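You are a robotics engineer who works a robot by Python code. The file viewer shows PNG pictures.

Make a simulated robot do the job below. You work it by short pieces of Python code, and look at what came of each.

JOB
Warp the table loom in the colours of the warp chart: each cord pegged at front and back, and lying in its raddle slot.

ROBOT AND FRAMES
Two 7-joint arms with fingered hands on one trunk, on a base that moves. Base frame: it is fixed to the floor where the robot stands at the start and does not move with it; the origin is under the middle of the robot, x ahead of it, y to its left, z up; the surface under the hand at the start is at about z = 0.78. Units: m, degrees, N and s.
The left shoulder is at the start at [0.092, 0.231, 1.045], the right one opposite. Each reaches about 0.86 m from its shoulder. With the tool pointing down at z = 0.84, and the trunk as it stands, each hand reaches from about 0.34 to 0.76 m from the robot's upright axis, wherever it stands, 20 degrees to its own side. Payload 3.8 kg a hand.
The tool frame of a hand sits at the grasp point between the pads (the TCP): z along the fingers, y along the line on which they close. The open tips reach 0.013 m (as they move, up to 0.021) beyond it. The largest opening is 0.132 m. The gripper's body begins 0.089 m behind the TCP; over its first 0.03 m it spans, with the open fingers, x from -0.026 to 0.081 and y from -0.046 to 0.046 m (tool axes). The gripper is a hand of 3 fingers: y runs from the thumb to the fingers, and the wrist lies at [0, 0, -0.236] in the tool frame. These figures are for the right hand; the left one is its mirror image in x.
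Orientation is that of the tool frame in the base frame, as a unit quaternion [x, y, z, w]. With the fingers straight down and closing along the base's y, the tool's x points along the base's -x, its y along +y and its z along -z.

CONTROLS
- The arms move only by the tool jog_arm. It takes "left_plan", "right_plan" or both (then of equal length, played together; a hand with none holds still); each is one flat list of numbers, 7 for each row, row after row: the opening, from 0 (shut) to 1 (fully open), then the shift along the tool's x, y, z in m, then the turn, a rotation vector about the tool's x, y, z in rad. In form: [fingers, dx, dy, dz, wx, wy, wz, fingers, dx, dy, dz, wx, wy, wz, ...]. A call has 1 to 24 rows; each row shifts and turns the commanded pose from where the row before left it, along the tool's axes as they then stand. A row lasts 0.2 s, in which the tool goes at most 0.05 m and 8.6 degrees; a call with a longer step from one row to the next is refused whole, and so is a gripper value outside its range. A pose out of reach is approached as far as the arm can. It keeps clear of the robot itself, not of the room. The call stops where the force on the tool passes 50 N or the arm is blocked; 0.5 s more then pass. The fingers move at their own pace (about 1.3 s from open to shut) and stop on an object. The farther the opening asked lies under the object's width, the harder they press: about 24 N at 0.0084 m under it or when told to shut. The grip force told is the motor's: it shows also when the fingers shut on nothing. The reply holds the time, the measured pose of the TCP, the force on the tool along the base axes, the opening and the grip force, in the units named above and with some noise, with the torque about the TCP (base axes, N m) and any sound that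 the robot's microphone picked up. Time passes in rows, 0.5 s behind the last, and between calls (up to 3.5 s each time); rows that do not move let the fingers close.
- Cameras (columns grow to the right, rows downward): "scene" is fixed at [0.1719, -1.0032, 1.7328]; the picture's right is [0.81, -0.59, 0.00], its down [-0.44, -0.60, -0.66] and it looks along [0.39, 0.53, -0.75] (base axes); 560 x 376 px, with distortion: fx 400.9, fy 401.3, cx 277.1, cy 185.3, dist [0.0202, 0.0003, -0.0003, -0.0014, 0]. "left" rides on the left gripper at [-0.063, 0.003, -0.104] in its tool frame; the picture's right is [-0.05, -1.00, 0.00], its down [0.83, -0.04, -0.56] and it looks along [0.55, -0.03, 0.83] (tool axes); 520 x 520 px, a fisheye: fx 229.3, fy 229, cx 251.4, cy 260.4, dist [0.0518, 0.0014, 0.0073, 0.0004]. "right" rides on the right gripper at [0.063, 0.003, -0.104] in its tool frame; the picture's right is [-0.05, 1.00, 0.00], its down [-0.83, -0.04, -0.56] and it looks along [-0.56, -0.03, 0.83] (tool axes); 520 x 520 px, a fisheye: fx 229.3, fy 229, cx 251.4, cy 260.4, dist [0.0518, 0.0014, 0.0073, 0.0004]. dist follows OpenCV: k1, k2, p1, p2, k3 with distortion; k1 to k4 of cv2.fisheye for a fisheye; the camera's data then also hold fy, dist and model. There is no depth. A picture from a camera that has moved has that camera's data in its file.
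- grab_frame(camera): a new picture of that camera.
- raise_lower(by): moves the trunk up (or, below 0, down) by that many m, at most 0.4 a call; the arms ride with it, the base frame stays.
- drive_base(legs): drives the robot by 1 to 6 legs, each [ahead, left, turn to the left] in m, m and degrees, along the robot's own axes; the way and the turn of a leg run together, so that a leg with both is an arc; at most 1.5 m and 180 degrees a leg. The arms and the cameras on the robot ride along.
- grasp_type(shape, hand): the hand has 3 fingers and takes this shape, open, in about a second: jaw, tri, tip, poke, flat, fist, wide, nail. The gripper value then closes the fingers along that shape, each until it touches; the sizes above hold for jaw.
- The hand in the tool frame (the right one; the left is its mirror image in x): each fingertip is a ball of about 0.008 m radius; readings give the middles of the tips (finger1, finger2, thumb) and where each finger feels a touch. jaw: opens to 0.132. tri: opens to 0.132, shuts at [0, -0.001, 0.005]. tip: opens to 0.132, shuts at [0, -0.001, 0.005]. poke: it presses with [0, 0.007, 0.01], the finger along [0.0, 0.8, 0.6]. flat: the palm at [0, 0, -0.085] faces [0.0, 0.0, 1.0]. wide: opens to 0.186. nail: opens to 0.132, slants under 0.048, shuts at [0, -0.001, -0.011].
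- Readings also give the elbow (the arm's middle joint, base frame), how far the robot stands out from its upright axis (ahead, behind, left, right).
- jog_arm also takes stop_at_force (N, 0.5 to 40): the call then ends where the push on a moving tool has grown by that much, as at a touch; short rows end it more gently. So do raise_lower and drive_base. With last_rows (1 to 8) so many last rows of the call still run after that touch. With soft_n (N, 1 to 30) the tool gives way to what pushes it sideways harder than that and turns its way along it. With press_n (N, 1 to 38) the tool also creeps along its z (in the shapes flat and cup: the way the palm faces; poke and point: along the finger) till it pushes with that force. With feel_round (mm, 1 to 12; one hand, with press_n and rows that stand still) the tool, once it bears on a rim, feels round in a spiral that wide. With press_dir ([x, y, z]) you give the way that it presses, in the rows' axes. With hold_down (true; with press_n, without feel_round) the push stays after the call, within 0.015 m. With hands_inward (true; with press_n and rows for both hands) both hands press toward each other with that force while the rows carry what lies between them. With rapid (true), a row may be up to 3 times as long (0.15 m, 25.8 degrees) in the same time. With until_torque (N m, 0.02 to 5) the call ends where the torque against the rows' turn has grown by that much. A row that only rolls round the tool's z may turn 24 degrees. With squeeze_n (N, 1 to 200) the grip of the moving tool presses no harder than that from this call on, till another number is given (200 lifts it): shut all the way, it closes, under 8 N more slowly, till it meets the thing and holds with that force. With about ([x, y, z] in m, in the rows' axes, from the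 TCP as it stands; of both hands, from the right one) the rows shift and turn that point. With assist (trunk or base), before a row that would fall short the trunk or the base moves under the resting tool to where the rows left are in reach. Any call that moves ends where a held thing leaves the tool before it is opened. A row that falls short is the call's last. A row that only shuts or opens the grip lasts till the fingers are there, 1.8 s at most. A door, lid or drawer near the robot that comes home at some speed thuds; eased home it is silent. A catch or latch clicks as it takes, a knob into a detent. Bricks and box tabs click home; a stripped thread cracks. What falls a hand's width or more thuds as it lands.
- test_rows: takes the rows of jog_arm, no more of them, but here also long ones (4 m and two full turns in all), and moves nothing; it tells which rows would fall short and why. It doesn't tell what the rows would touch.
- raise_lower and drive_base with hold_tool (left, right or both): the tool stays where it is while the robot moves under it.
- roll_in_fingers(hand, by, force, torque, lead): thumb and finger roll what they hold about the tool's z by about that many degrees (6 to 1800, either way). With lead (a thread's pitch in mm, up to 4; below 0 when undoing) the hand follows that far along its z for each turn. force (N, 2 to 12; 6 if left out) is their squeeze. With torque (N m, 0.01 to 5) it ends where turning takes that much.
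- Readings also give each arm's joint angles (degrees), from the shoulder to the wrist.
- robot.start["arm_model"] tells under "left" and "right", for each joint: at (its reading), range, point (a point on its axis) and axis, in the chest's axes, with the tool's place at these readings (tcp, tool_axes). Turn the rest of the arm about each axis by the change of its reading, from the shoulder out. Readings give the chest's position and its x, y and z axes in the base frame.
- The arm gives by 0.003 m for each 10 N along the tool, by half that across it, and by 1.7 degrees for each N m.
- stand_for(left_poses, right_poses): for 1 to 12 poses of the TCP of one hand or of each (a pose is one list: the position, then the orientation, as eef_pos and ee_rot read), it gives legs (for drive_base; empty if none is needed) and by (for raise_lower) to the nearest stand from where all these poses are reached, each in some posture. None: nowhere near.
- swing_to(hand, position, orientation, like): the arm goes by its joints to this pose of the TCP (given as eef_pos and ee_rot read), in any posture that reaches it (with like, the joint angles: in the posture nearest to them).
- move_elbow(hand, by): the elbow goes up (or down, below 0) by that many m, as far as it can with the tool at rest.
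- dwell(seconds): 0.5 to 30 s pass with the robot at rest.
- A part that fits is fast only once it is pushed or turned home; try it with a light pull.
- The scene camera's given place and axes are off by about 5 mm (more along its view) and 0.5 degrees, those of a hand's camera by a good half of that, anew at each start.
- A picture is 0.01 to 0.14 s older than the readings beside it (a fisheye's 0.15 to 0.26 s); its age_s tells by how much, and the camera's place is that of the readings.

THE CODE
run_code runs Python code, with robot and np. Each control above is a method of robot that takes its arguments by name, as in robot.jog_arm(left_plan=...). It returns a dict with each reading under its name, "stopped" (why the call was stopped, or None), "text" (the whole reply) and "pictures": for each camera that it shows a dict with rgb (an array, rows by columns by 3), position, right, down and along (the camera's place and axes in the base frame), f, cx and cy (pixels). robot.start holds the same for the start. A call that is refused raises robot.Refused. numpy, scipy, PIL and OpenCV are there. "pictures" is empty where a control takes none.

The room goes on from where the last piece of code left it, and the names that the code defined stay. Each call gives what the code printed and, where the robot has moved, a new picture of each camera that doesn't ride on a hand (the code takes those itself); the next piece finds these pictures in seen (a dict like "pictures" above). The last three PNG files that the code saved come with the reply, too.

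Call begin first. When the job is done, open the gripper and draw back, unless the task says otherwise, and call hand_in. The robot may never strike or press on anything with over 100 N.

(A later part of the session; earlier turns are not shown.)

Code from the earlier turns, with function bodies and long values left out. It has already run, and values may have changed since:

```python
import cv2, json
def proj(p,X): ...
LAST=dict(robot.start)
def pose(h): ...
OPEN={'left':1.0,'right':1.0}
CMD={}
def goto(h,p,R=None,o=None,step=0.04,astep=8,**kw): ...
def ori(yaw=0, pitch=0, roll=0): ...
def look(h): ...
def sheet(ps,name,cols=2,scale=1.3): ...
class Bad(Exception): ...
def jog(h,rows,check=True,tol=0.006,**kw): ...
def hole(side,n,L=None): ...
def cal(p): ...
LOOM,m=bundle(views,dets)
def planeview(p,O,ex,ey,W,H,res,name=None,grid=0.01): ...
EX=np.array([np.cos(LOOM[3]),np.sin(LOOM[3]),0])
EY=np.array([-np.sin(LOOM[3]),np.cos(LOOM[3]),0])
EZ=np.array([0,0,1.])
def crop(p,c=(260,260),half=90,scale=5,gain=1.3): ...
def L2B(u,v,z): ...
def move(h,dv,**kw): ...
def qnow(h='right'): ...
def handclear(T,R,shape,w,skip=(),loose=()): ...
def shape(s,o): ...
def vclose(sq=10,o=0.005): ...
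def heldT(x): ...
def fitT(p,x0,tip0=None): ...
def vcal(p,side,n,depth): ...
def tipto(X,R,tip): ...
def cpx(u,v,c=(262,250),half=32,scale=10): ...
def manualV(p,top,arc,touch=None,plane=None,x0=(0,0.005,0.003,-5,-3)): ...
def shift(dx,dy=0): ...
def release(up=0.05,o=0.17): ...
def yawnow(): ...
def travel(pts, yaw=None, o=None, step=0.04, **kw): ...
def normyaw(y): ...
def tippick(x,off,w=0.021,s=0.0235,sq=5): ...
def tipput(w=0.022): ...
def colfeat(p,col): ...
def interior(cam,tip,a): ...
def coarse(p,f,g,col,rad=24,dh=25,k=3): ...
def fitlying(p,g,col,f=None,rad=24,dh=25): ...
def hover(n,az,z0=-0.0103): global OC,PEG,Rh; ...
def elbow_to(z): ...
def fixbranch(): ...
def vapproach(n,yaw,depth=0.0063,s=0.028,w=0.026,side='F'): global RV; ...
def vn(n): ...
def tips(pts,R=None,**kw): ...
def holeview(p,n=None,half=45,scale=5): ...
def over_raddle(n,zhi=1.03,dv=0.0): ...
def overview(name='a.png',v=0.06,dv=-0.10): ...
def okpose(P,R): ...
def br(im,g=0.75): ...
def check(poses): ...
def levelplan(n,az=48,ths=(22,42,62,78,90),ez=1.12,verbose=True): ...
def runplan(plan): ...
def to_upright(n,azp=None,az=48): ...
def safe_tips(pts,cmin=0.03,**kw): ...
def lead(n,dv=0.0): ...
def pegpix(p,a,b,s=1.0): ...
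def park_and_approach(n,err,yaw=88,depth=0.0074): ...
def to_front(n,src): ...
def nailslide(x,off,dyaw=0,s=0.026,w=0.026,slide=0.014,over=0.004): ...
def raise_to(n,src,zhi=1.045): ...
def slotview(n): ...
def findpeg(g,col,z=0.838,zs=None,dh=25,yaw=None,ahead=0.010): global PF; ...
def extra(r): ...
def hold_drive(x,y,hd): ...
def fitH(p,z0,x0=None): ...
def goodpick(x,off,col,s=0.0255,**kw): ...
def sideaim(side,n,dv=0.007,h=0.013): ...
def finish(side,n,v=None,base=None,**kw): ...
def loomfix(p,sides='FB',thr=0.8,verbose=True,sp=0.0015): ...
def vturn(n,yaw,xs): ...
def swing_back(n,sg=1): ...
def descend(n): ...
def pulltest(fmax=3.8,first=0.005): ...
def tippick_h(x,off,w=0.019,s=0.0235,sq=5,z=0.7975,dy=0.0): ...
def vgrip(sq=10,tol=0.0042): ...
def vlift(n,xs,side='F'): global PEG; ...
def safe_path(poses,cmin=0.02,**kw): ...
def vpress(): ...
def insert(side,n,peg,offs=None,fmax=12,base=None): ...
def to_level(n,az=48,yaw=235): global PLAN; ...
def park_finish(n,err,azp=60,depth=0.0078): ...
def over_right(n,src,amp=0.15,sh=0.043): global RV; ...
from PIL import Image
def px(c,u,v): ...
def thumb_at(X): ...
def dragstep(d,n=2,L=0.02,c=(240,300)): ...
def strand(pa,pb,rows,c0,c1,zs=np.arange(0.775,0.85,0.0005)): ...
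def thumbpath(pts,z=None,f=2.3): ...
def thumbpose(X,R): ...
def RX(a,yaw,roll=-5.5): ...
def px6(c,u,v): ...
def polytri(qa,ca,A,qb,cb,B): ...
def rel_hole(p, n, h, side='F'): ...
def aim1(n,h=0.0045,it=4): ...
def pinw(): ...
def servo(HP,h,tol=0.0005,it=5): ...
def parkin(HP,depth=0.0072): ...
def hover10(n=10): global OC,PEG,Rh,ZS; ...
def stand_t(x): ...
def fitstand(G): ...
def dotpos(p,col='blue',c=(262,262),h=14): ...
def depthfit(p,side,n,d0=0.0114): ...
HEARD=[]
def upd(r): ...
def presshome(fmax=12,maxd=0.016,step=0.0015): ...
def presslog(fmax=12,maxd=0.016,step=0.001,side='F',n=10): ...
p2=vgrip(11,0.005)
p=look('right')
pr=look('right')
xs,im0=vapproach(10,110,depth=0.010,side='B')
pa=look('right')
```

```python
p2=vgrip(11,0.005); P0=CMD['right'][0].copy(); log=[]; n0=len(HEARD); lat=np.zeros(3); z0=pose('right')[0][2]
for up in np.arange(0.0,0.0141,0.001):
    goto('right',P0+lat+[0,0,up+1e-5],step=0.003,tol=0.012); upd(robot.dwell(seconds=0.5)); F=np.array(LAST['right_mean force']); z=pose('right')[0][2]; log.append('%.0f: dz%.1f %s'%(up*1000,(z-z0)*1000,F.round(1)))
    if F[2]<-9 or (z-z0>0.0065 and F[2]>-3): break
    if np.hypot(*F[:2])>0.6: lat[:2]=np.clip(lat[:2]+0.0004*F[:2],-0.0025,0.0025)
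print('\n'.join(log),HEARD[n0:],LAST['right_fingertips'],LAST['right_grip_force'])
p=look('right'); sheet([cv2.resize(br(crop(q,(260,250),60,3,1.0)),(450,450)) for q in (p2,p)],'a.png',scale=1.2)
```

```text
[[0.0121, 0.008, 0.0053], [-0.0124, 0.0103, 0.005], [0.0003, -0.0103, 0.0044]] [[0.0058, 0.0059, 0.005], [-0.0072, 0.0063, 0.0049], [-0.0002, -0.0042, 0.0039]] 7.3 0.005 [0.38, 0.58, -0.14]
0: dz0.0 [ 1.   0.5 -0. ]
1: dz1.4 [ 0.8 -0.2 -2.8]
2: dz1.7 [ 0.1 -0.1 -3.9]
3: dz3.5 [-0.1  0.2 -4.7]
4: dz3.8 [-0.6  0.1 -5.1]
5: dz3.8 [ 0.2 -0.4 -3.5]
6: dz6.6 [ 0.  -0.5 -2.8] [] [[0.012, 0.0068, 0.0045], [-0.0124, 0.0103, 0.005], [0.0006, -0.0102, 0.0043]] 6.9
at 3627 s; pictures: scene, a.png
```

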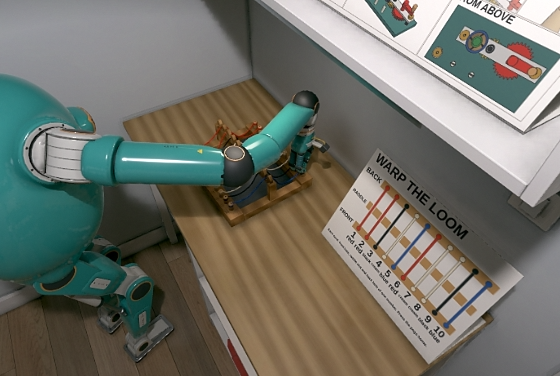

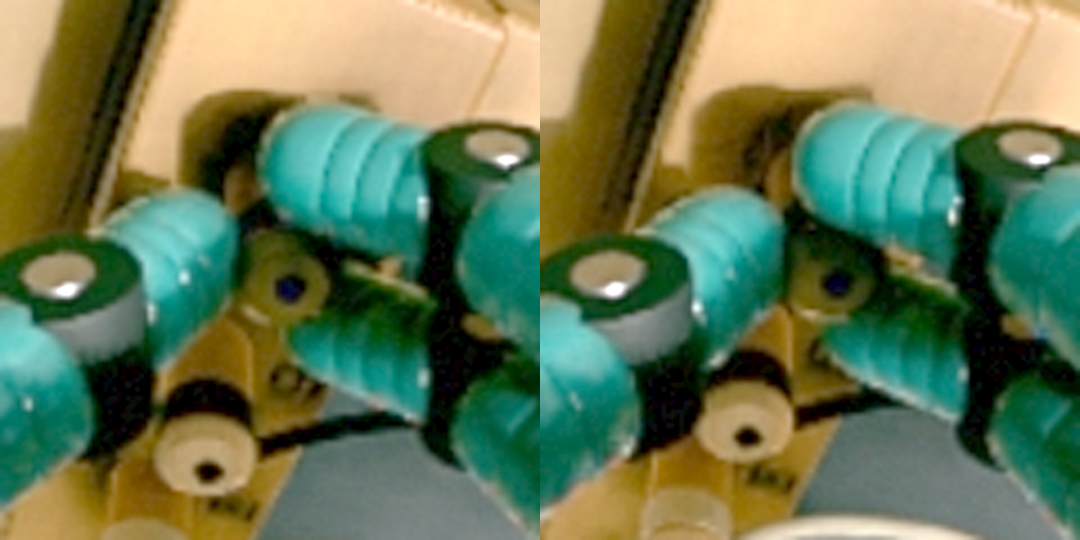

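```python
log=[]
for up in np.arange(0.007,0.0161,0.001):
    goto('right',P0+lat+[0,0,up],step=0.003,tol=0.012); upd(robot.dwell(seconds=0.5)); F=np.array(LAST['right_mean force']); z=pose('right')[0][2]; log.append('%.0f: dz%.1f %s'%(up*1000,(z-z0)*1000,F.round(1)))
    if len(HEARD)>n0 or z-z0>0.0092: break
    if np.hypot(*F[:2])>0.6: lat[:2]=np.clip(lat[:2]+0.0004*F[:2],-0.0025,0.0025)
print('\n'.join(log),HEARD[n0:],LAST['right_fingertips'],LAST['right_grip_force'])
```

```text
[mic] heard: pop
heard: pop
7: dz6.8 [-0.3  0.6 -1. ]
8: dz8.9 [-0.2  0.1 -1.6]
9: dz9.1 [ 0.1 -0.6 -1.4]
10: dz9.1 [ 0.  -0.4  0.8] ['heard: pop'] [[0.0115, 0.0073, 0.0058], [-0.0124, 0.0097, 0.0053], [0.0006, -0.0102, 0.0043]] 7.9
at 3632 s; pictures: scene
```

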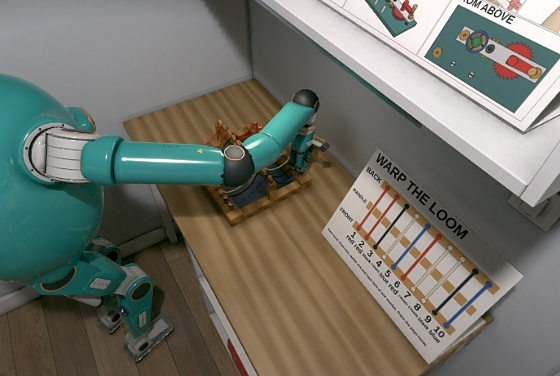

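```python
log=[]; n0=len(HEARD)
for k in range(7):
    move('right',[0,0,-0.001],tol=0.012,stop_at_force=4); upd(robot.dwell(seconds=0.5)); F=np.array(LAST['right_mean force']); z=pose('right')[0][2]; log.append('dz%.1f %s'%((z-z0)*1000,F.round(1)))
    if F[2]>3.5: break
print('\n'.join(log))
if z-z0>0.0065: raise Bad('not entered')
res=presslog(fmax=11,maxd=0.014); print(LAST['right_fingertips'],LAST['right_grip_force'],HEARD[n0:],z0)
p=look('right'); Image.fromarray(br(crop(p,(260,250),60,5,1.0))).save('a.png')
```

```text
dz9.0 [ 0.1 -0.5  1.9]
dz7.7 [ 0.1 -0.2  1. ]
dz7.4 [0.6 0.1 2. ]
dz6.3 [-0.6  0.3  2.7]
dz6.6 [0.3 0.9 4.1]
Traceback (most recent call last):
  File "code345", line 6, in <module>
    if z-z0>0.0065: raise Bad('not entered')
                    ^^^^^^^^^^^^^^^^^^^^^^^^
Bad: not entered
at 3637 s; pictures: scene
```

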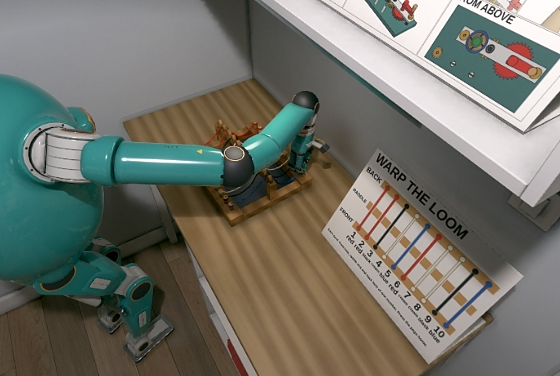

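```python
res=presslog(fmax=10,maxd=0.015); print(LAST['right_fingertips'],LAST['right_grip_force'],HEARD[n0:],z0)
p=look('right'); Image.fromarray(br(crop(p,(260,250),60,5,1.0))).save('a.png')
```

```text
[mic] heard: snap
heard: snap
snap 1.0: z0.8496 [0.5, 0.9, 4.0]
2.0: z0.8483 [0.0, -0.1, 5.4]
3.0: z0.8481 [0.2, 0.1, 5.9]
4.0: z0.8465 [0.0, -0.3, 6.8]
5.0: z0.8462 [0.1, 0.3, 6.8]
6.0: z0.8452 [1.2, -0.3, 7.1]
7.0: z0.8440 [0.7, -0.4, 5.9]
8.0: z0.8437 [0.5, -0.1, 6.2] [0.9 0.1 0. ]
[[0.0111, 0.0064, 0.0039], [-0.0124, 0.0097, 0.0053], [-0.0001, -0.0089, 0.0028]] 11.3 ['heard: snap'] 0.8431
at 3646 s; pictures: scene, a.png
```

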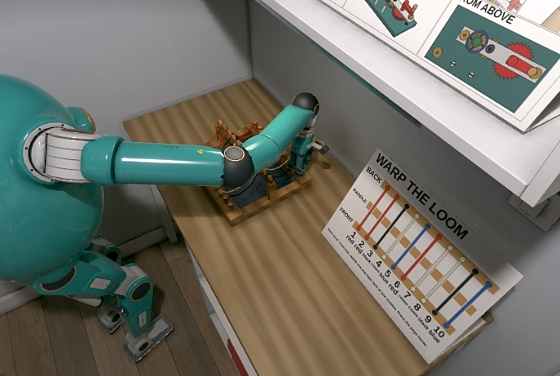

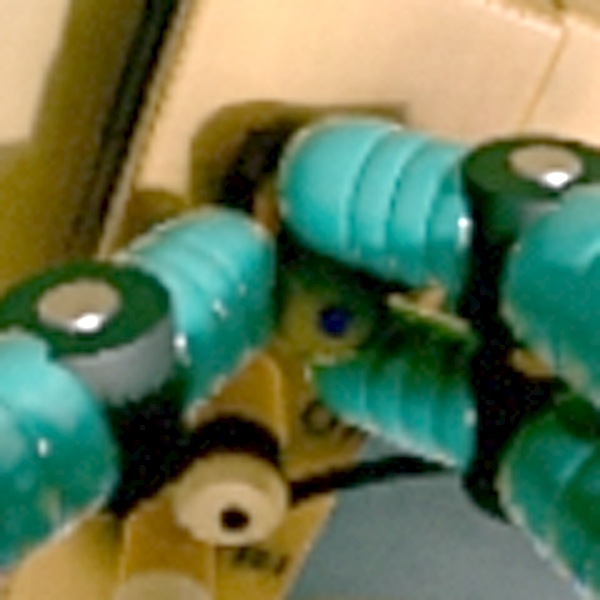

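```python
res=presslog(fmax=9,maxd=0.006)
move('right',[0,0,0.003],tol=0.012); jog('right',[[0.2,0,0,0,0,0,0]]*3); upd(robot.dwell(seconds=0.5)); print(LAST.get('right_touch'),LAST['right_mean force'])
if np.linalg.norm(LAST['right_mean force'])>1.5: raise Bad('touch')
move('right',[0,0,0.045],step=0.006,stop_at_force=2.5)
safe_path([(L2B(0.23,vn(10),0.965),ori(95))],step=0.03)
pO=overview(v=-0.05); print(HEARD)
```

```text
force 1.0: z0.8435 [0.4, -0.2, 7.7]
2.0: z0.8432 [0.5, -0.4, 9.0]
3.0: z0.8428 [0.6, -0.6, 10.7] [ 0.2 -0.2  0. ]
None [-0.03, 0.02, 0.31]
[ 76.  75. -45.  73. -94. 100.  25.] (0.108, 'chart/cam')
['heard: snap', 'heard: pop', 'heard: snap']
at 3657 s; pictures: scene, a.png
```

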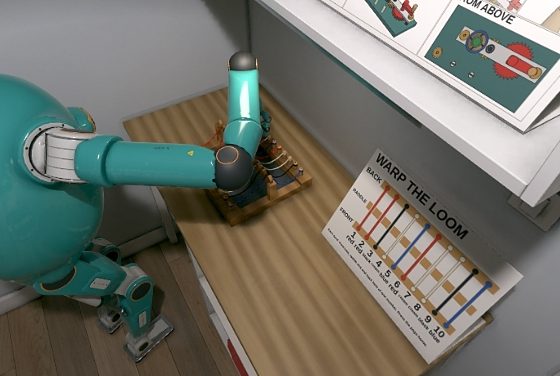

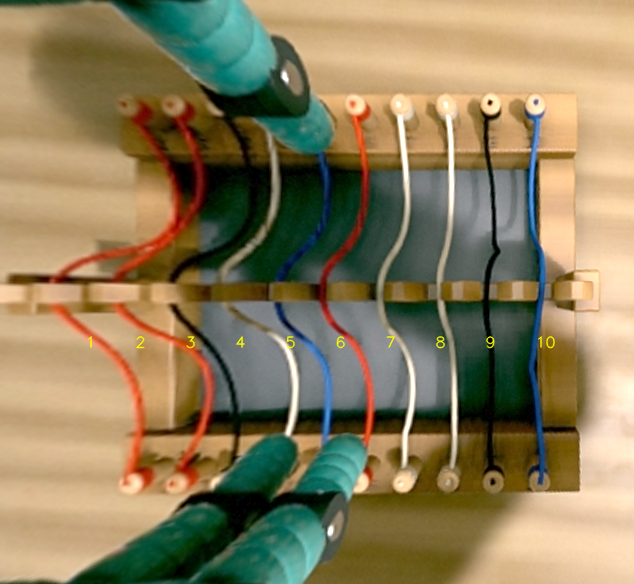

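```python
shape('tip',1.0)
plan=[(L2B(0.04,-0.09,0.97),ori(40)),(L2B(0.01,-0.09,0.96),ori(-3)),(L2B(0.01,-0.09,0.905),ori(-3)),(L2B(0.01,0.0,0.905),ori(-3)),(L2B(0.01,0.09,0.905),ori(-3))]
check(plan); print([handclear(P_,R_,'tip',0.132) for P_,R_ in plan])
```

```text
every row is in reach
[ 0.53  -0.292  0.97 ] [ 61.  97. -37. 123. -80.  90. 111.] 0.0 (0.085, 'raddle/tip')
[ 0.5   -0.291  0.96 ] [ 59. 101. -38. 130. -79.  85. 157.] 0.0001 (0.102, 'raddle/tip')
[ 0.5   -0.291  0.905] [ 54.  98. -42. 130. -87.  79. 158.] 0.0001 (0.072, 'frame/tip')
[ 0.504 -0.201  0.905] [ 63.  76. -42. 129. -94.  95. 172.] 0.0037 (0.072, 'frame/tip')
[ 0.509 -0.111  0.905] [  61.   47.  -32.  121. -106.  115.  172.] 0.0323 (0.072, 'frame/tip')
[(58.7, 'raddle'), (97.2, 'pegF6'), (42.2, 'pegF6'), (42.2, 'pegF3'), (43.0, 'pegF5')]
at 3659 s; pictures: scene
```

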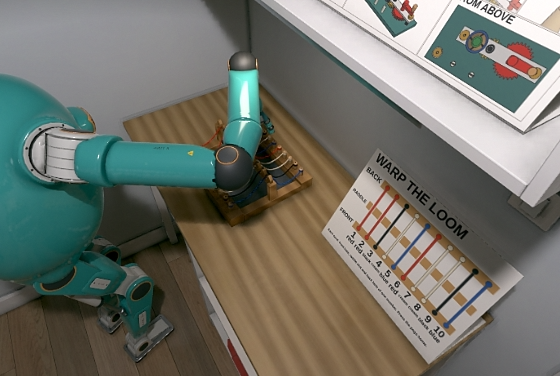

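```python
safe_path(plan[:3],step=0.03)
FV=[cal(look('right'))]
plan=[(L2B(0.01,-0.07,0.97),ori(20)),(L2B(0.12,-0.07,0.97),ori(100)),(L2B(0.235,-0.07,0.965),ori(177)),(L2B(0.235,-0.07,0.91),ori(177)),(L2B(0.235,0.01,0.91),ori(177)),(L2B(0.235,0.09,0.91),ori(177))]
check(plan); print([handclear(P_,R_,'tip',0.132) for P_,R_ in plan])
def slotimg(p,v0,half=75,scale=6):
    c=proj(p,L2B(0.125,v0,0.885)); im=br(p['rgb'][int(c[1])-45:int(c[1])+45,int(c[0])-110:int(c[0])+110],0.7); im=cv2.resize(im,None,fx=scale,fy=scale,interpolation=cv2.INTER_CUBIC)
    for k in range(1,11):
        uv=(proj(p,L2B(0.125,vn(k),0.908))-(np.floor(c)-[110,45]))*scale
        cv2.putText(im,str(k),(int(uv[0])-8,int(uv[1])+10),0,0.7,(255,255,0),2,cv2.LINE_AA)
    return im[::-1,::-1] if False else im
Image.fromarray(slotimg(FV[0],-0.09)).save('a.png')
```

```text
[ 60.  97. -37. 124. -80.  89. 111.] (0.142, 'shelf/upper')
[ 58. 101. -37. 130. -79.  84. 157.] (0.135, 'shelf/upper')
[ 52.  97. -41. 131. -88.  79. 158.] (0.125, 'raddle/palm')
every row is in reach
[ 0.501 -0.271  0.97 ] [ 62.  96. -36. 130. -79.  90. 138.] 0.0 (0.108, 'raddle/tip')
[ 0.611 -0.276  0.97 ] [ 68.  82. -38. 105. -88. 100.  44.] 0.0 (0.054, 'raddle/tip')
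[ 0.725 -0.282  0.965] [ 80.  67. -45.  72. -97. 102. -52.] 0.0 (0.081, 'bwall/cam')
[ 0.725 -0.282  0.91 ] [ 75.  66. -47.  72. -99.  96. -52.] 0.0 (0.077, 'frame/tip')
[ 0.729 -0.202  0.91 ] [  80.   57.  -49.   70. -102.   98.  -45.] 0.0 (0.077, 'frame/tip')
[ 0.733 -0.122  0.91 ] [  86.   46.  -51.   63. -104.   98.  -41.] 0.0 (0.077, 'frame/tip')
[(90.3, 'raddle'), (76.3, 'raddle'), (80.2, 'bwall'), (47.9, 'pegB10'), (48.2, 'pegB8'), (47.3, 'pegB5')]
at 3663 s; pictures: scene, a.png
```

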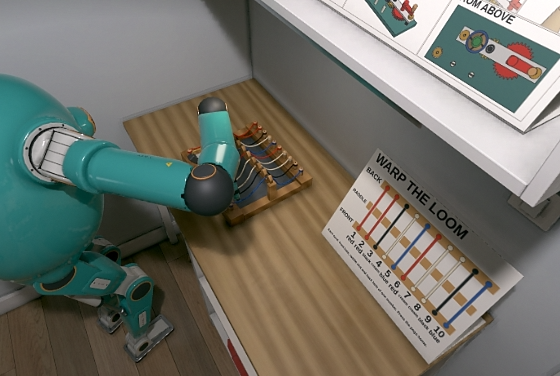

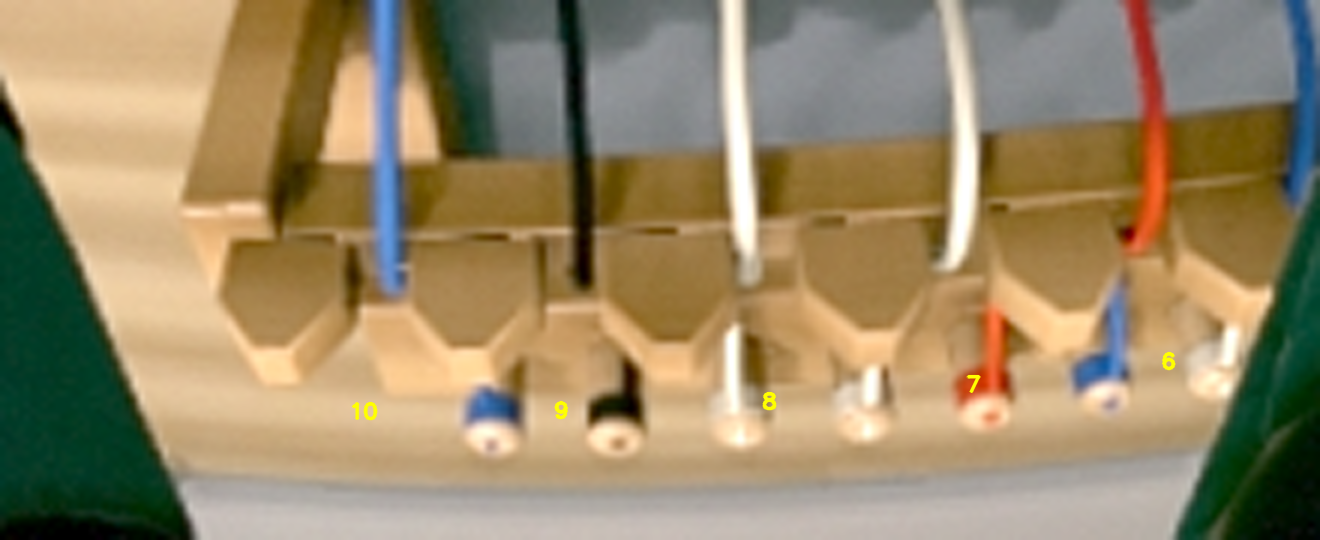

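```python
safe_path(plan[:3],step=0.03)
BV=[]
for P_,R_ in plan[3:]:
    safe_path([(P_,R_)],step=0.03); BV.append(cal(look('right')))
Image.fromarray(np.vstack([slotimg(q,v0) for q,v0 in zip(BV,(-0.07,0.01,0.09))])).save('a.png')
```

```text
[ 61.  96. -36. 130. -79.  89. 138.] (0.144, 'shelf/upper')
[ 68.  82. -40. 105. -87.  99.  44.] (0.143, 'shelf/fore')
[ 80.  68. -47.  72. -97. 101. -52.] (0.081, 'bwall/cam')
[ 75.  66. -48.  72. -98.  96. -52.] (0.081, 'bwall/cam')
[  81.   57.  -50.   70. -101.   97.  -44.] (0.086, 'bwall/cam')
[  86.   47.  -53.   63. -103.   97.  -40.] (0.089, 'bwall/cam')
at 3673 s; pictures: scene, a.png
```

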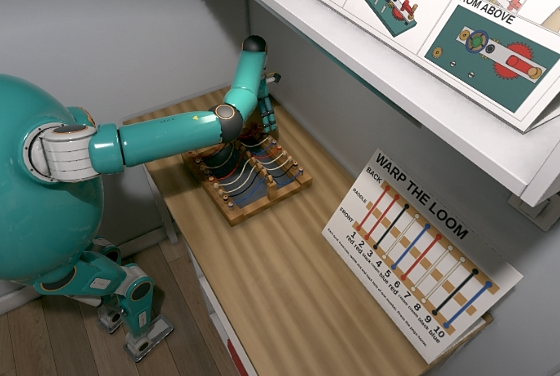

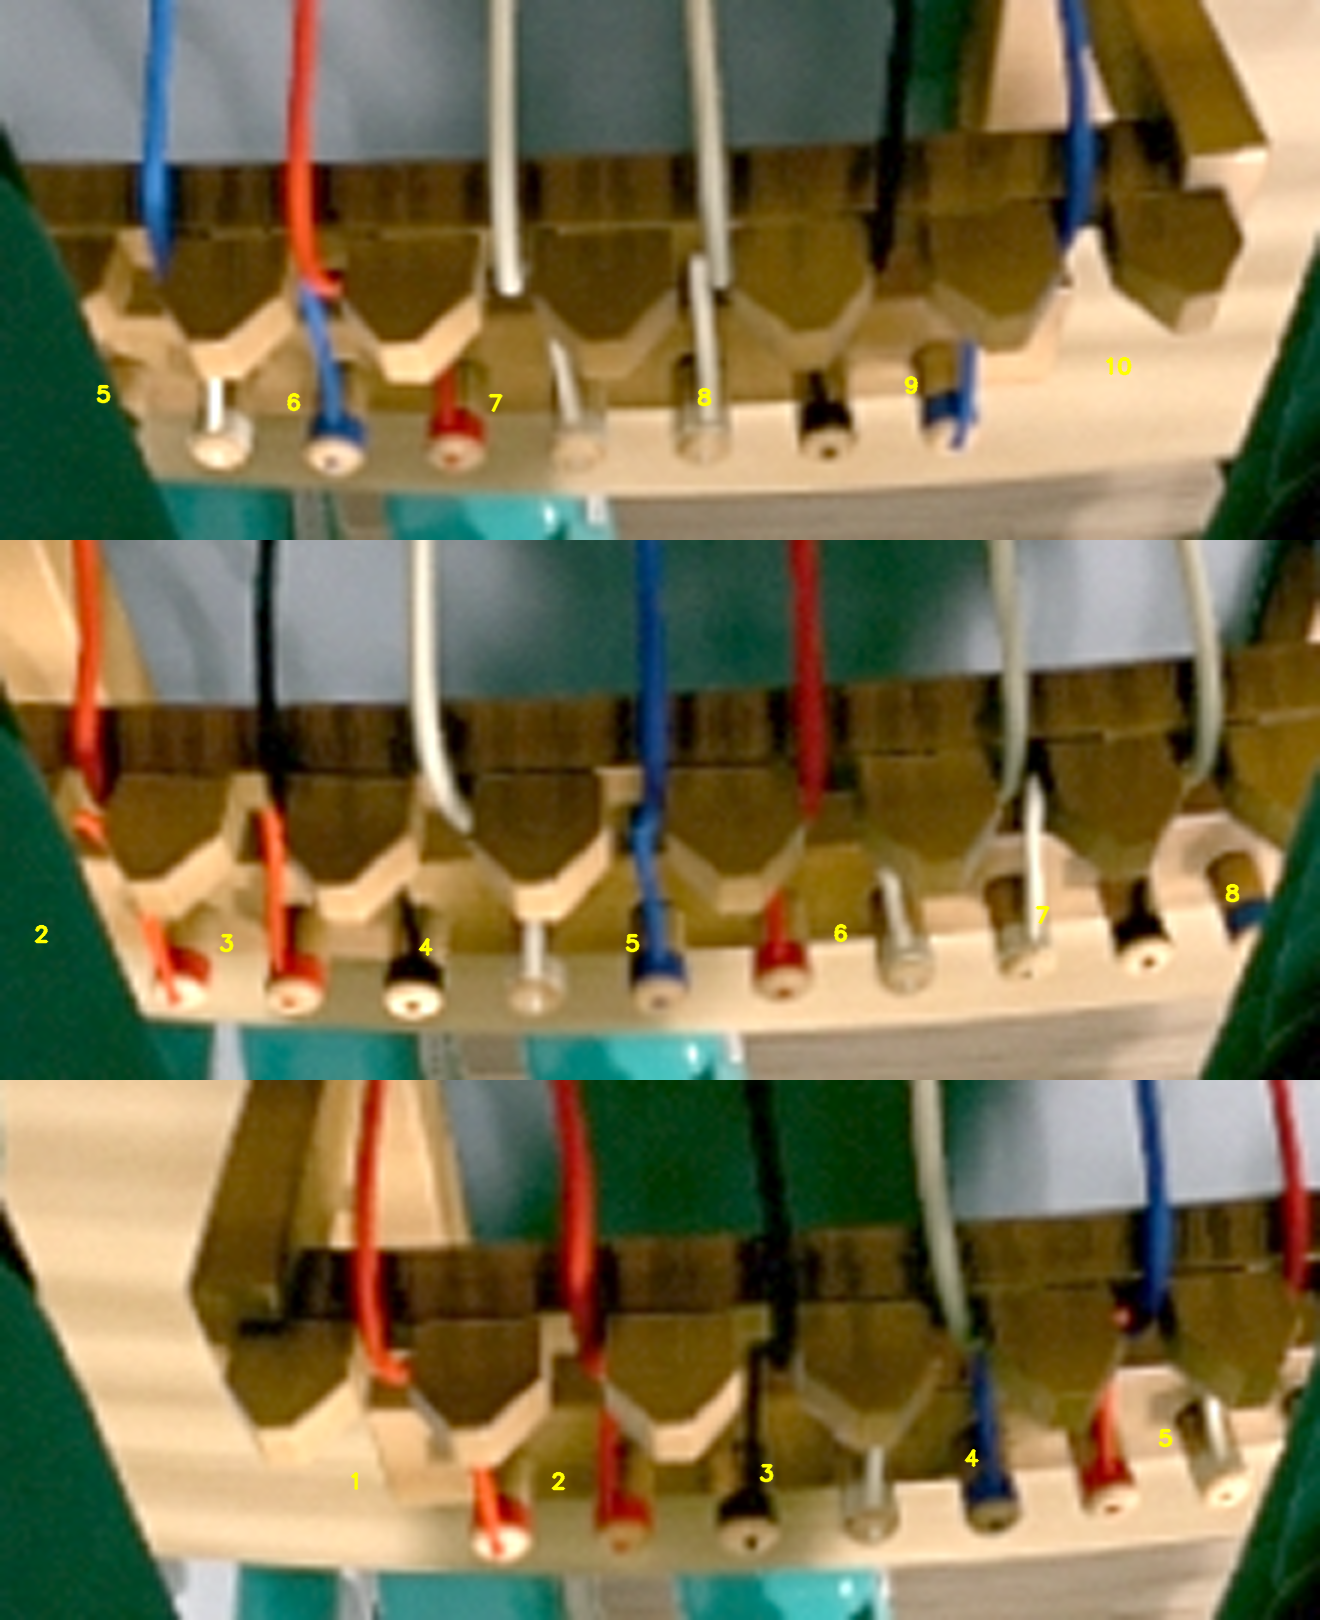

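```python
plan=[(L2B(0.235,0.09,0.965),ori(177)),(L2B(0.14,0.07,0.97),ori(100)),(L2B(0.05,0.06,0.97),ori(25)),(L2B(0.045,0.06,0.935),ori(25))]
check(plan); print([handclear(P_,R_,'tip',0.132) for P_,R_ in plan])
def rowview(p,side,res=0.00025):
    u=0 if side=='F' else LOOM[5]
    vs=np.arange(0.16,-0.16,-res); zs=np.arange(0.868,0.812,-res)
    X=np.r_[LOOM[:2],0]+u*EX+vs[None,:,None]*EY+zs[:,None,None]*EZ
    uv=proj(p,X).astype(np.float32); im=np.ascontiguousarray(br(cv2.remap(p['rgb'],uv[...,0],uv[...,1],cv2.INTER_CUBIC),0.7))
    for z in (0.850,): r=int((0.868-z)/res); im[r,::3]=(0,255,0)
    for k in range(1,11): cv2.putText(im,side+str(k),(int((0.16-vn(k))/res)-14,16),0,0.5,(255,255,0),1,cv2.LINE_AA)
    return im
Image.fromarray(np.vstack([rowview(q,'F') for q in BV]+[rowview(FV[0],'B')])).save('a.png')
```

```text
every row is in reach
[ 0.733 -0.122  0.965] [  91.   48.  -52.   63. -101.  102.  -40.] 0.0 (0.089, 'bwall/cam')
[ 0.637 -0.137  0.97 ] [ 80.  58. -43.  94. -97. 108.  55.] 0.0 (0.054, 'raddle/tip')
[ 0.547 -0.143  0.97 ] [ 73.  61. -37. 116. -92. 110. 146.] 0.0 (0.078, 'raddle/tip')
[ 0.542 -0.143  0.935] [ 69.  61. -39. 117. -96. 107. 146.] 0.0 (0.06, 'raddle/tip')
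[(87.5, 'bwall'), (68.3, 'raddle'), (61.1, 'raddle'), (36.6, 'raddle')]
at 3673 s; pictures: scene, a.png
```

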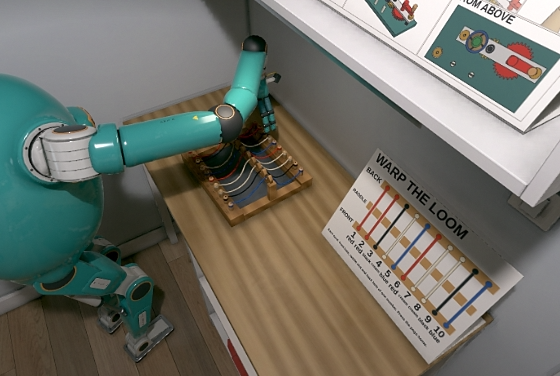

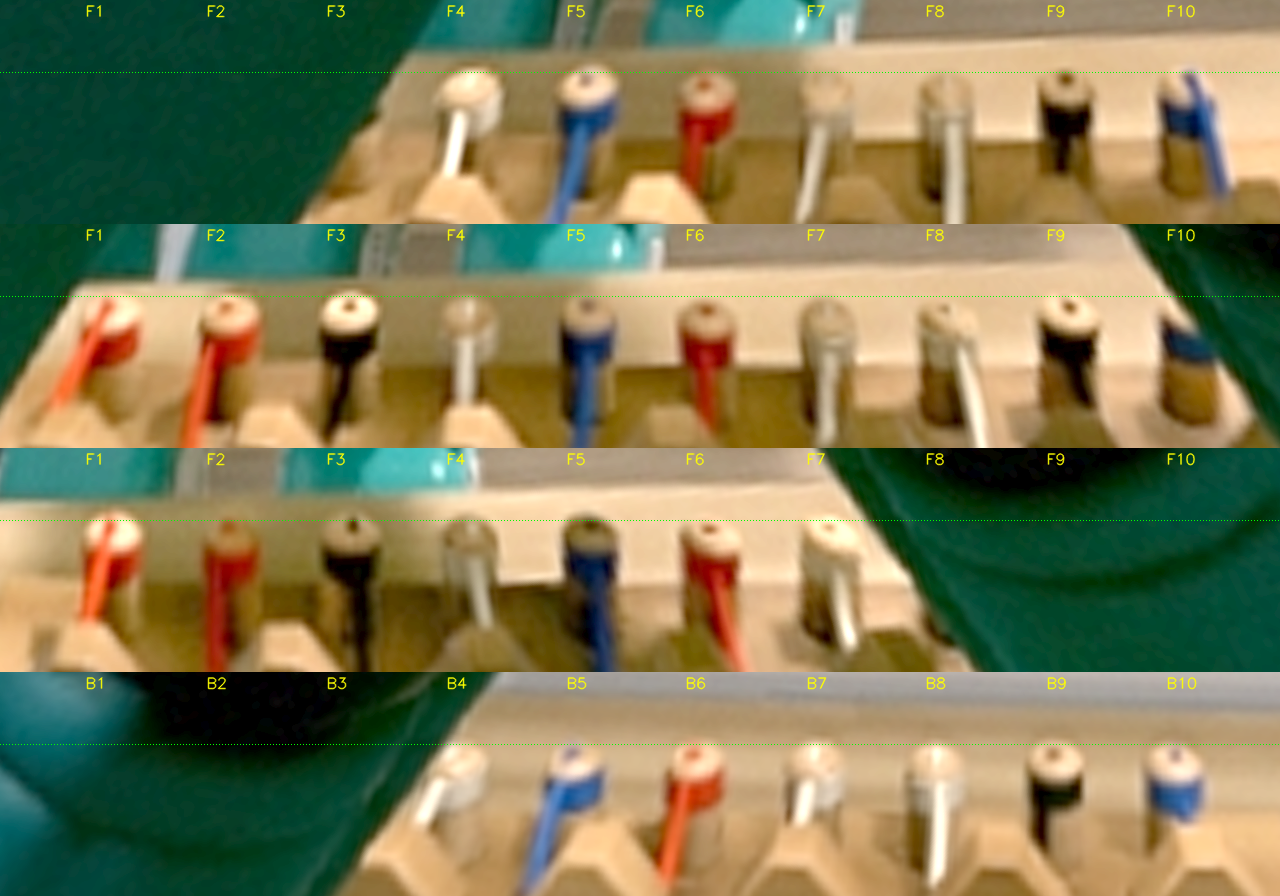

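```python
safe_path(plan,step=0.03); FV.append(cal(look('right')))
safe_path([(L2B(0.03,0.02,0.97),ori(88))],step=0.03)
upd(robot.grasp_type(shape='poke',hand='right')); OPEN['right']=1.0; print(LAST['right_fingertips'],LAST['right_width'])
p=cal(look('right')); print(LAST['right_fingertips'])
Image.fromarray(np.vstack([rowview(FV[1],'B'),rowview(FV[0],'B')])).save('a.png'); Image.fromarray(br(p['rgb'])).resize((780,780)).save('b.png')
```

```text
[  91.   48.  -52.   63. -101.  102.  -40.] (0.09, 'bwall/cam')
[ 86.  62. -52.  95. -92. 102.  56.] (0.142, 'shelf/fore')
[ 82.  68. -50. 117. -88. 100. 146.] (0.145, 'shelf/fore')
[ 78.  67. -52. 118. -92.  97. 146.] (0.127, 'raddle/palm')
[ 76.  76. -46. 124. -85.  99.  82.] (0.143, 'shelf/fore')
[[0.0119, 0.0153, -0.0189], [-0.0123, 0.0149, -0.0181], [-0.0005, 0.0275, -0.0143]] 0.0
[[0.0121, 0.0151, -0.0198], [-0.0121, 0.016, -0.0198], [0.0002, 0.0273, -0.0168]]
at 3684 s; pictures: scene, a.png, b.png
```

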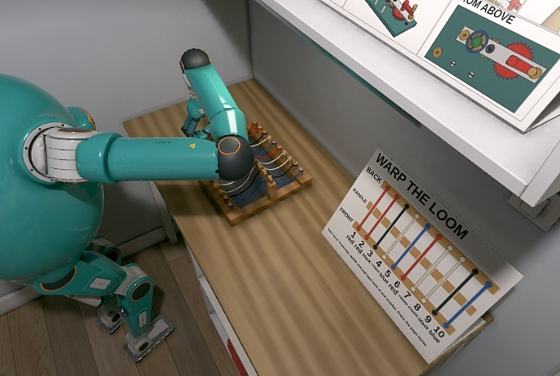

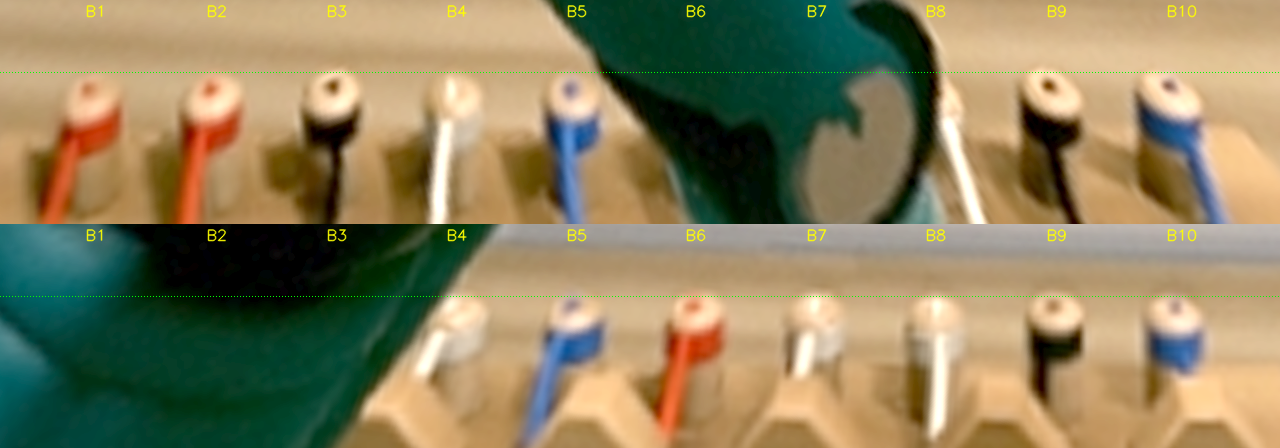

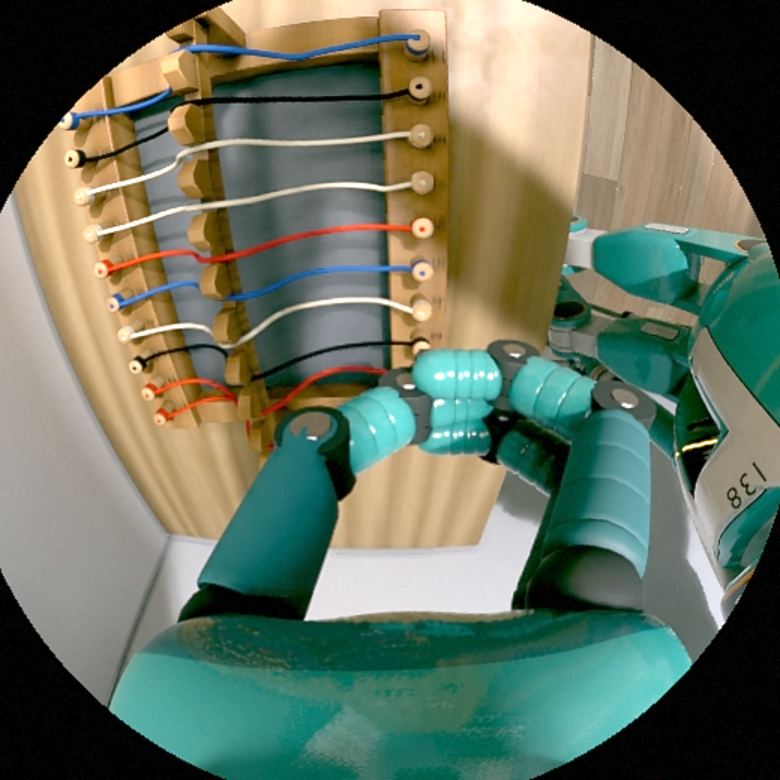

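```python
upd(robot.grasp_type(shape='tip',hand='right')); OPEN['right']=1.0; print(LAST['right_fingertips'])
jog('right',[[0.0,0,0,0,0,0,0]]*7,squeeze_n=12); f=np.array(LAST['right_fingertips']); print(f,LAST['right_grip_force'])
RP=ori(88); THB=f[2]+[0,0,0.008]
def presstop(side,n,fmax=8.5):
    H=hole(side,n)+[0,0,0.0275]+np.array([0.0005,0,0]); T=H-RP.apply(THB)
    goto('right',T+[0,0,0.014],RP,step=0.02); upd(robot.dwell(seconds=0.5))
    d=T-pose('right')[0]; d[2]=0; T=T+0.6*d
    goto('right',T+[0,0,0.004],RP,step=0.005,stop_at_force=2); log=[]
    for dz in np.arange(0.002,-0.0125,-0.001):
        goto('right',T+[0,0,dz],RP,step=0.003,tol=0.012); upd(robot.dwell(seconds=0.5)); F=np.array(LAST['right_mean force'])
        zt=(pose('right')[0]+pose('right')[1].apply(np.array(LAST['right_fingertips'][2])+[0,0,0.008]))[2]
        log.append('%.1f/%.1f'%((zt-LOOM[2])*1000,F[2]))
        if F[2]>fmax or np.hypot(*F[:2])>3.0: break
    print(side,n,' '.join(log),'lat',F[:2],LAST.get('right_touch'))
    goto('right',T+[0,0,0.014],RP,step=0.006,tol=0.012)
goto('right',hole('F',5)+[0,0,0.08],RP,step=0.03)
presstop('F',5); presstop('F',6)
```

```text
[[0.012, 0.0687, 0.0055], [-0.0115, 0.069, 0.0057], [0.0, -0.0712, 0.0054]]
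[[ 0.0123  0.0024  0.0036]
 [-0.0122  0.0025  0.0037]
 [-0.0005 -0.0051  0.0022]] 11.6
F 5 28.6/2.8 29.0/4.1 28.8/5.0 28.2/6.1 28.1/6.9 27.8/9.6 lat [ 0.39 -0.82] None
F 6 30.9/0.5 28.9/2.6 28.7/4.2 28.7/3.8 27.6/7.2 27.7/10.5 lat [ 0.19 -1.06] None
at 3714 s; pictures: scene
```

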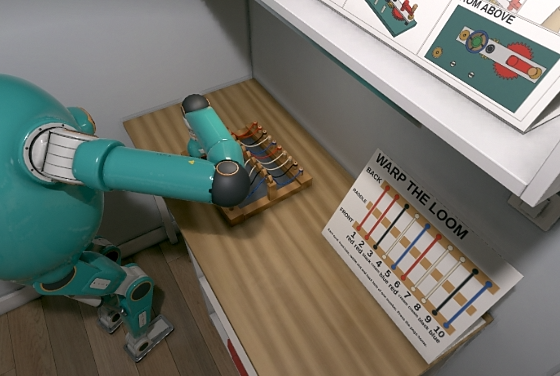

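```python
for n in (7,8,9,10):
    presstop('F',n,7.5)
goto('right',hole('F',4)+[0,0,0.058],RP,step=0.03)
check([(hole('F',n)+[0,0,0.036],RP) for n in (4,3,2,1)])
for n in (4,3,2,1):
    presstop('F',n,7.5)
print(HEARD,qnow().round())
plan=[(L2B(0.0,vn(1),0.96),RP),(L2B(0.125,vn(1),0.965),RP),(L2B(0.25,vn(1),0.95),RP),(hole('B',1)+[0,0,0.036],RP),(hole('B',5)+[0,0,0.036],RP),(hole('B',9)+[0,0,0.036],RP)]
check(plan)
```

```text
F 7 29.2/1.9 29.0/2.5 27.4/3.6 27.2/4.7 26.0/7.2 25.7/9.8 lat [ 0.08 -0.75] None
F 8 29.3/1.2 28.5/2.5 27.8/3.6 27.7/4.9 27.3/6.9 27.2/7.5 lat [ 1.02 -0.33] None
F 9 29.5/1.4 28.8/2.5 28.6/4.7 27.5/4.0 27.4/4.9 27.1/7.5 27.1/10.2 lat [-0.13 -1.66] None
F 10 28.3/0.5 28.0/2.8 27.7/5.0 27.4/4.5 27.2/5.5 27.0/7.2 26.7/9.5 lat [-1.06 -0.93] None
every row is in reach
[ 0.496 -0.156  0.857] [  67.   68.  -54.  127. -101.   91.   88.] 0.0 (0.024, 'frame/tip')
[ 0.498 -0.126  0.857] [  70.   62.  -55.  124. -102.   93.   91.] 0.0 (0.024, 'frame/tip')
[ 0.499 -0.096  0.857] [  72.   57.  -57.  121. -103.   95.   93.] 0.0 (0.024, 'frame/tip')
[ 0.501 -0.066  0.857] [  75.   51.  -58.  117. -104.   96.   95.] 0.0 (0.024, 'frame/tip')
F 4 30.4/-0.1 28.1/0.2 27.6/-0.2 27.1/3.1 27.7/4.3 26.4/7.0 26.3/7.0 29.0/11.6 lat [ 0.09 -1.55] None
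F 3 29.0/0.1 28.8/1.7 28.5/2.4 27.6/4.3 27.4/5.3 25.9/5.6 26.4/7.1 26.3/10.0 lat [-0.65 -1.08] None
F 2 30.4/-0.3 29.3/0.1 26.7/0.6 26.9/1.9 25.5/4.3 27.1/4.9 26.9/7.2 26.8/9.8 lat [-2.11 -0.08] None
F 1 32.0/-0.1 31.0/0.0 29.5/0.1 28.6/0.6 26.8/2.5 26.6/4.9 26.3/7.0 28.3/9.7 lat [-0.29 -1.06] None
['heard: snap', 'heard: pop', 'heard: snap'] [  76.   52.  -57.  119. -102.   97.   96.]
every row is in reach
[ 0.501 -0.066  0.96 ] [ 84.  54. -51. 119. -90. 104.  98.] 0.0 (0.106, 'raddle/knuckle')
[ 0.626 -0.072  0.965] [ 88.  52. -52.  92. -95. 103.  74.] 0.0 (0.049, 'raddle/tip')
[ 0.75  -0.078  0.95 ] [  96.   40.  -57.   50. -102.   98.   46.] 0.0 (0.091, 'raddle/knuckle')
[ 0.75  -0.078  0.857] [  89.   37.  -59.   48. -104.   90.   45.] 0.0 (0.024, 'frame/tip')
[ 0.744 -0.198  0.857] [  80.   54.  -56.   63. -101.   90.   41.] 0.0 (0.024, 'frame/tip')
[ 0.739 -0.318  0.857] [ 73.  66. -53.  66. -97.  88.  31.] 0.0 (0.024, 'frame/tip')
at 3839 s; pictures: scene
```

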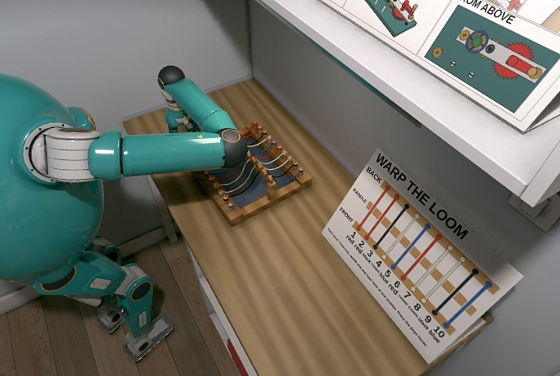

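```python
safe_path(plan[:3],step=0.03)
for n in range(1,10): presstop('B',n,7.0)
print(HEARD)
safe_path([(L2B(0.24,vn(9),0.96),RP)],step=0.03)
shape('tip',0.7)
pO=overview(v=-0.02)
```

```text
[ 87.  56. -54. 119. -89. 101.  98.] (0.15, 'shelf/fore')
[ 90.  53. -56.  92. -92. 101.  74.] (0.143, 'shelf/fore')
[ 97.  40. -60.  50. -98.  97.  46.] (0.111, 'bwall/fore')
B 1 31.1/-0.1 31.4/0.1 29.1/0.4 30.0/0.2 28.7/2.3 28.5/4.6 28.4/5.5 28.4/5.4 27.6/7.8 lat [-0.9  -1.21] None
B 2 29.9/-0.1 30.4/-0.0 28.7/-0.1 26.7/1.1 26.5/2.2 26.4/4.4 27.7/5.1 27.7/5.4 27.6/7.6 lat [-1.25  0.73] None
B 3 31.8/0.5 30.6/0.2 30.5/0.1 29.3/0.1 28.7/3.7 28.7/3.8 28.2/4.9 28.8/5.1 28.5/7.3 lat [-1.65 -0.38] None
B 4 33.1/-0.1 30.6/0.3 29.2/-0.1 28.7/1.5 28.7/2.1 28.6/2.3 28.4/5.2 29.3/5.8 29.2/8.1 lat [-2.79 -0.17] None
B 5 32.4/0.2 30.7/0.2 30.8/-0.1 29.1/-0.1 28.1/2.2 28.0/3.6 27.6/5.7 27.4/5.4 27.8/7.9 lat [-0.64 -0.88] None
B 6 31.8/0.2 30.2/-0.2 29.2/0.3 28.4/0.5 26.6/1.8 28.2/2.5 27.0/3.7 27.4/5.7 27.2/7.3 lat [-0.05 -0.62] None
B 7 31.1/-0.2 30.2/-0.9 28.1/-0.4 28.1/0.2 27.3/0.9 27.2/2.6 27.1/4.2 26.0/5.2 26.0/5.9 26.1/9.1 lat [-1.34  0.03] None
B 8 31.5/-0.4 31.4/-0.1 29.6/0.0 28.4/0.1 27.7/1.0 27.7/2.0 27.5/4.0 27.3/5.5 27.1/7.4 lat [-0.55 -0.9 ] None
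B 9 31.4/-0.2 32.1/-0.1 30.8/0.3 28.6/-0.0 28.9/2.1 27.0/4.2 27.1/5.2 27.0/5.3 26.9/7.3 lat [ 0.06 -0.27] None
['heard: snap', 'heard: pop', 'heard: snap']
[ 83.  73. -55.  71. -91.  97.  34.] (0.113, 'bwall/fore')
at 4013 s; pictures: scene, a.png
```

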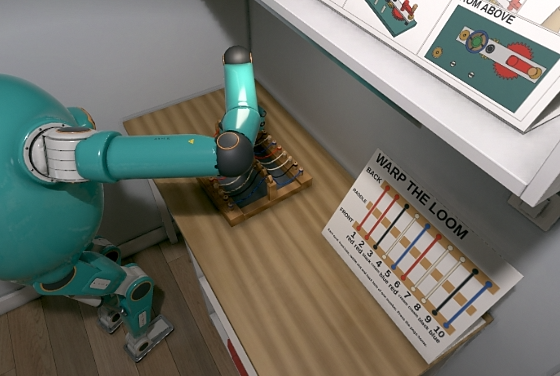

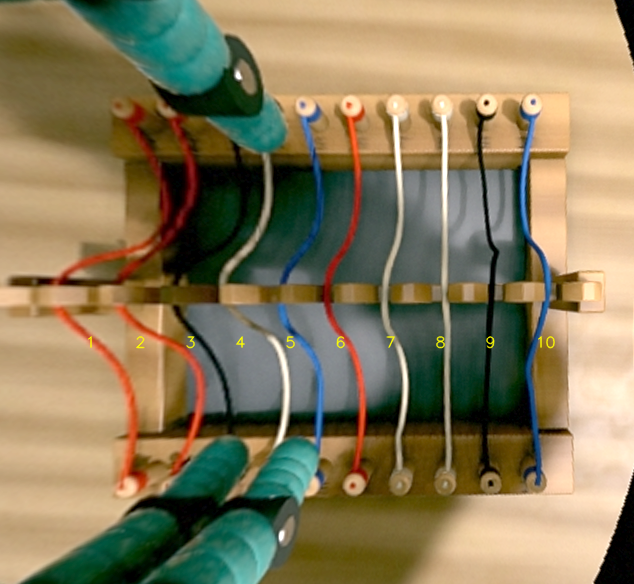

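```python
shape('tip',1.0)
plan=[(L2B(0.125,0.02,1.0),ori(130)),(L2B(0.07,0.0,1.0),ori(177))]
check(plan); safe_path(plan,step=0.03)
p=cal(look('right'))
im=planeview(p,L2B(0.30,0.19,0.86),-EY,-EX,0.38,0.35,0.0005,grid=0); im=(255*np.clip(im/np.percentile(im,99),0,1)**0.75).astype(np.uint8)
Image.fromarray(im).save('a.png')
plan=[([0.50,-0.36,1.0],ori(150)),([0.45,-0.50,1.0],ori(120)),([0.42,-0.58,1.0],ori(110))]
check(plan)
```

```text
every row is in reach
[ 0.62  -0.187  1.   ] [ 86.  72. -51. 101. -86. 102.  24.] 0.0 (0.084, 'raddle/tip')
[ 0.564 -0.204  1.   ] [ 81.  79. -47. 115. -82. 100. -16.] 0.0 (0.093, 'raddle/tip')
[ 86.  72. -51. 101. -86. 102.  24.] (0.109, 'shelf/fore')
[ 82.  79. -48. 115. -81. 100. -16.] (0.109, 'shelf/fore')
every row is in reach
[ 0.5  -0.36  1.  ] [ 62. 119. -45. 126. -68.  79. -15.] 0.0 (0.093, 'shelf/fore')
[ 0.45 -0.5   1.  ] [ 58. 142. -66. 120. -57.  64. -21.] 0.0 (0.087, 'shelf/fore')
[ 0.42 -0.58  1.  ] [ 59. 146. -78. 111. -53.  63. -29.] 0.0 (0.094, 'shelf/fore')
at 4018 s; pictures: scene, a.png
```

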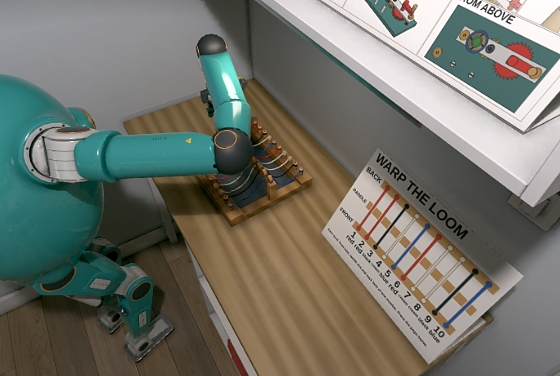

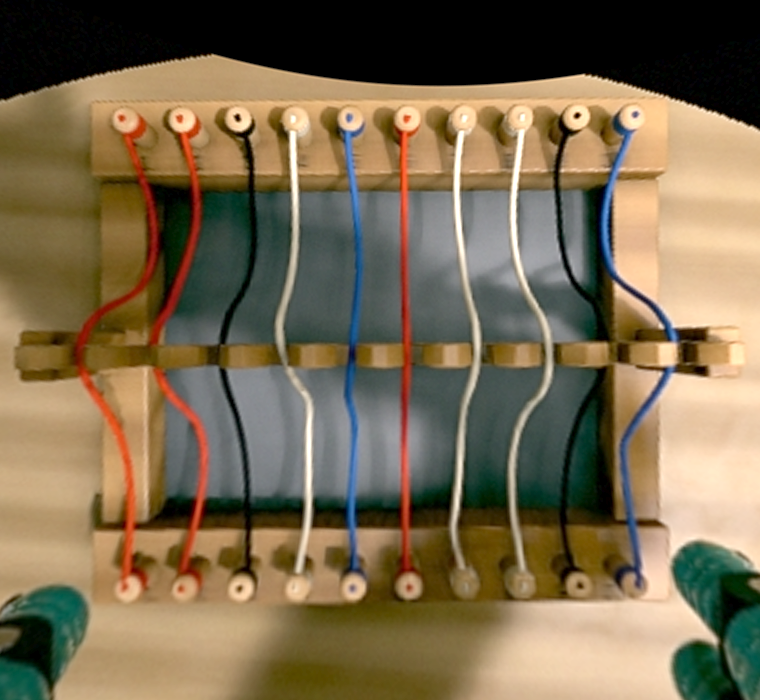

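```python
safe_path(plan[:2],step=0.03)
safe_path([([0.43,-0.53,1.0],ori(200))],step=0.03)
p=cal(look('right')); Image.fromarray(br(p['rgb'])).resize((1040,1040),Image.LANCZOS).save('a.png')
upd(robot.dwell(seconds=3)); print(LAST['right_width'],LAST.get('right_touch'),LAST['right_mean force'],pose('right')[0],pose('left')[0],HEARD)
s=upd(robot.grab_frame(camera='scene'))['pictures']['scene']
Image.fromarray(s['rgb'][130:376,300:550]).resize((1000,984),Image.LANCZOS).save('b.png')
s0=robot.start['pictures']['scene']
Image.fromarray(np.hstack([s0['rgb'],s['rgb']])).resize((1680,564),Image.LANCZOS).save('c.png')
```

```text
[ 65. 119. -47. 126. -68.  79. -16.] (0.091, 'shelf/fore')
[ 63. 142. -68. 120. -59.  66. -20.] (0.089, 'shelf/fore')
[  77.  143.  -80.  119.  -64.   73. -103.] (0.099, 'shelf/fore')
0.1319 None [-0.07, -0.01, 0.06] [ 0.4274 -0.5289  1.0022] [0.0248 0.1899 0.2944] ['heard: snap', 'heard: pop', 'heard: snap']
at 4027 s; pictures: scene, a.png, b.png, c.png
```

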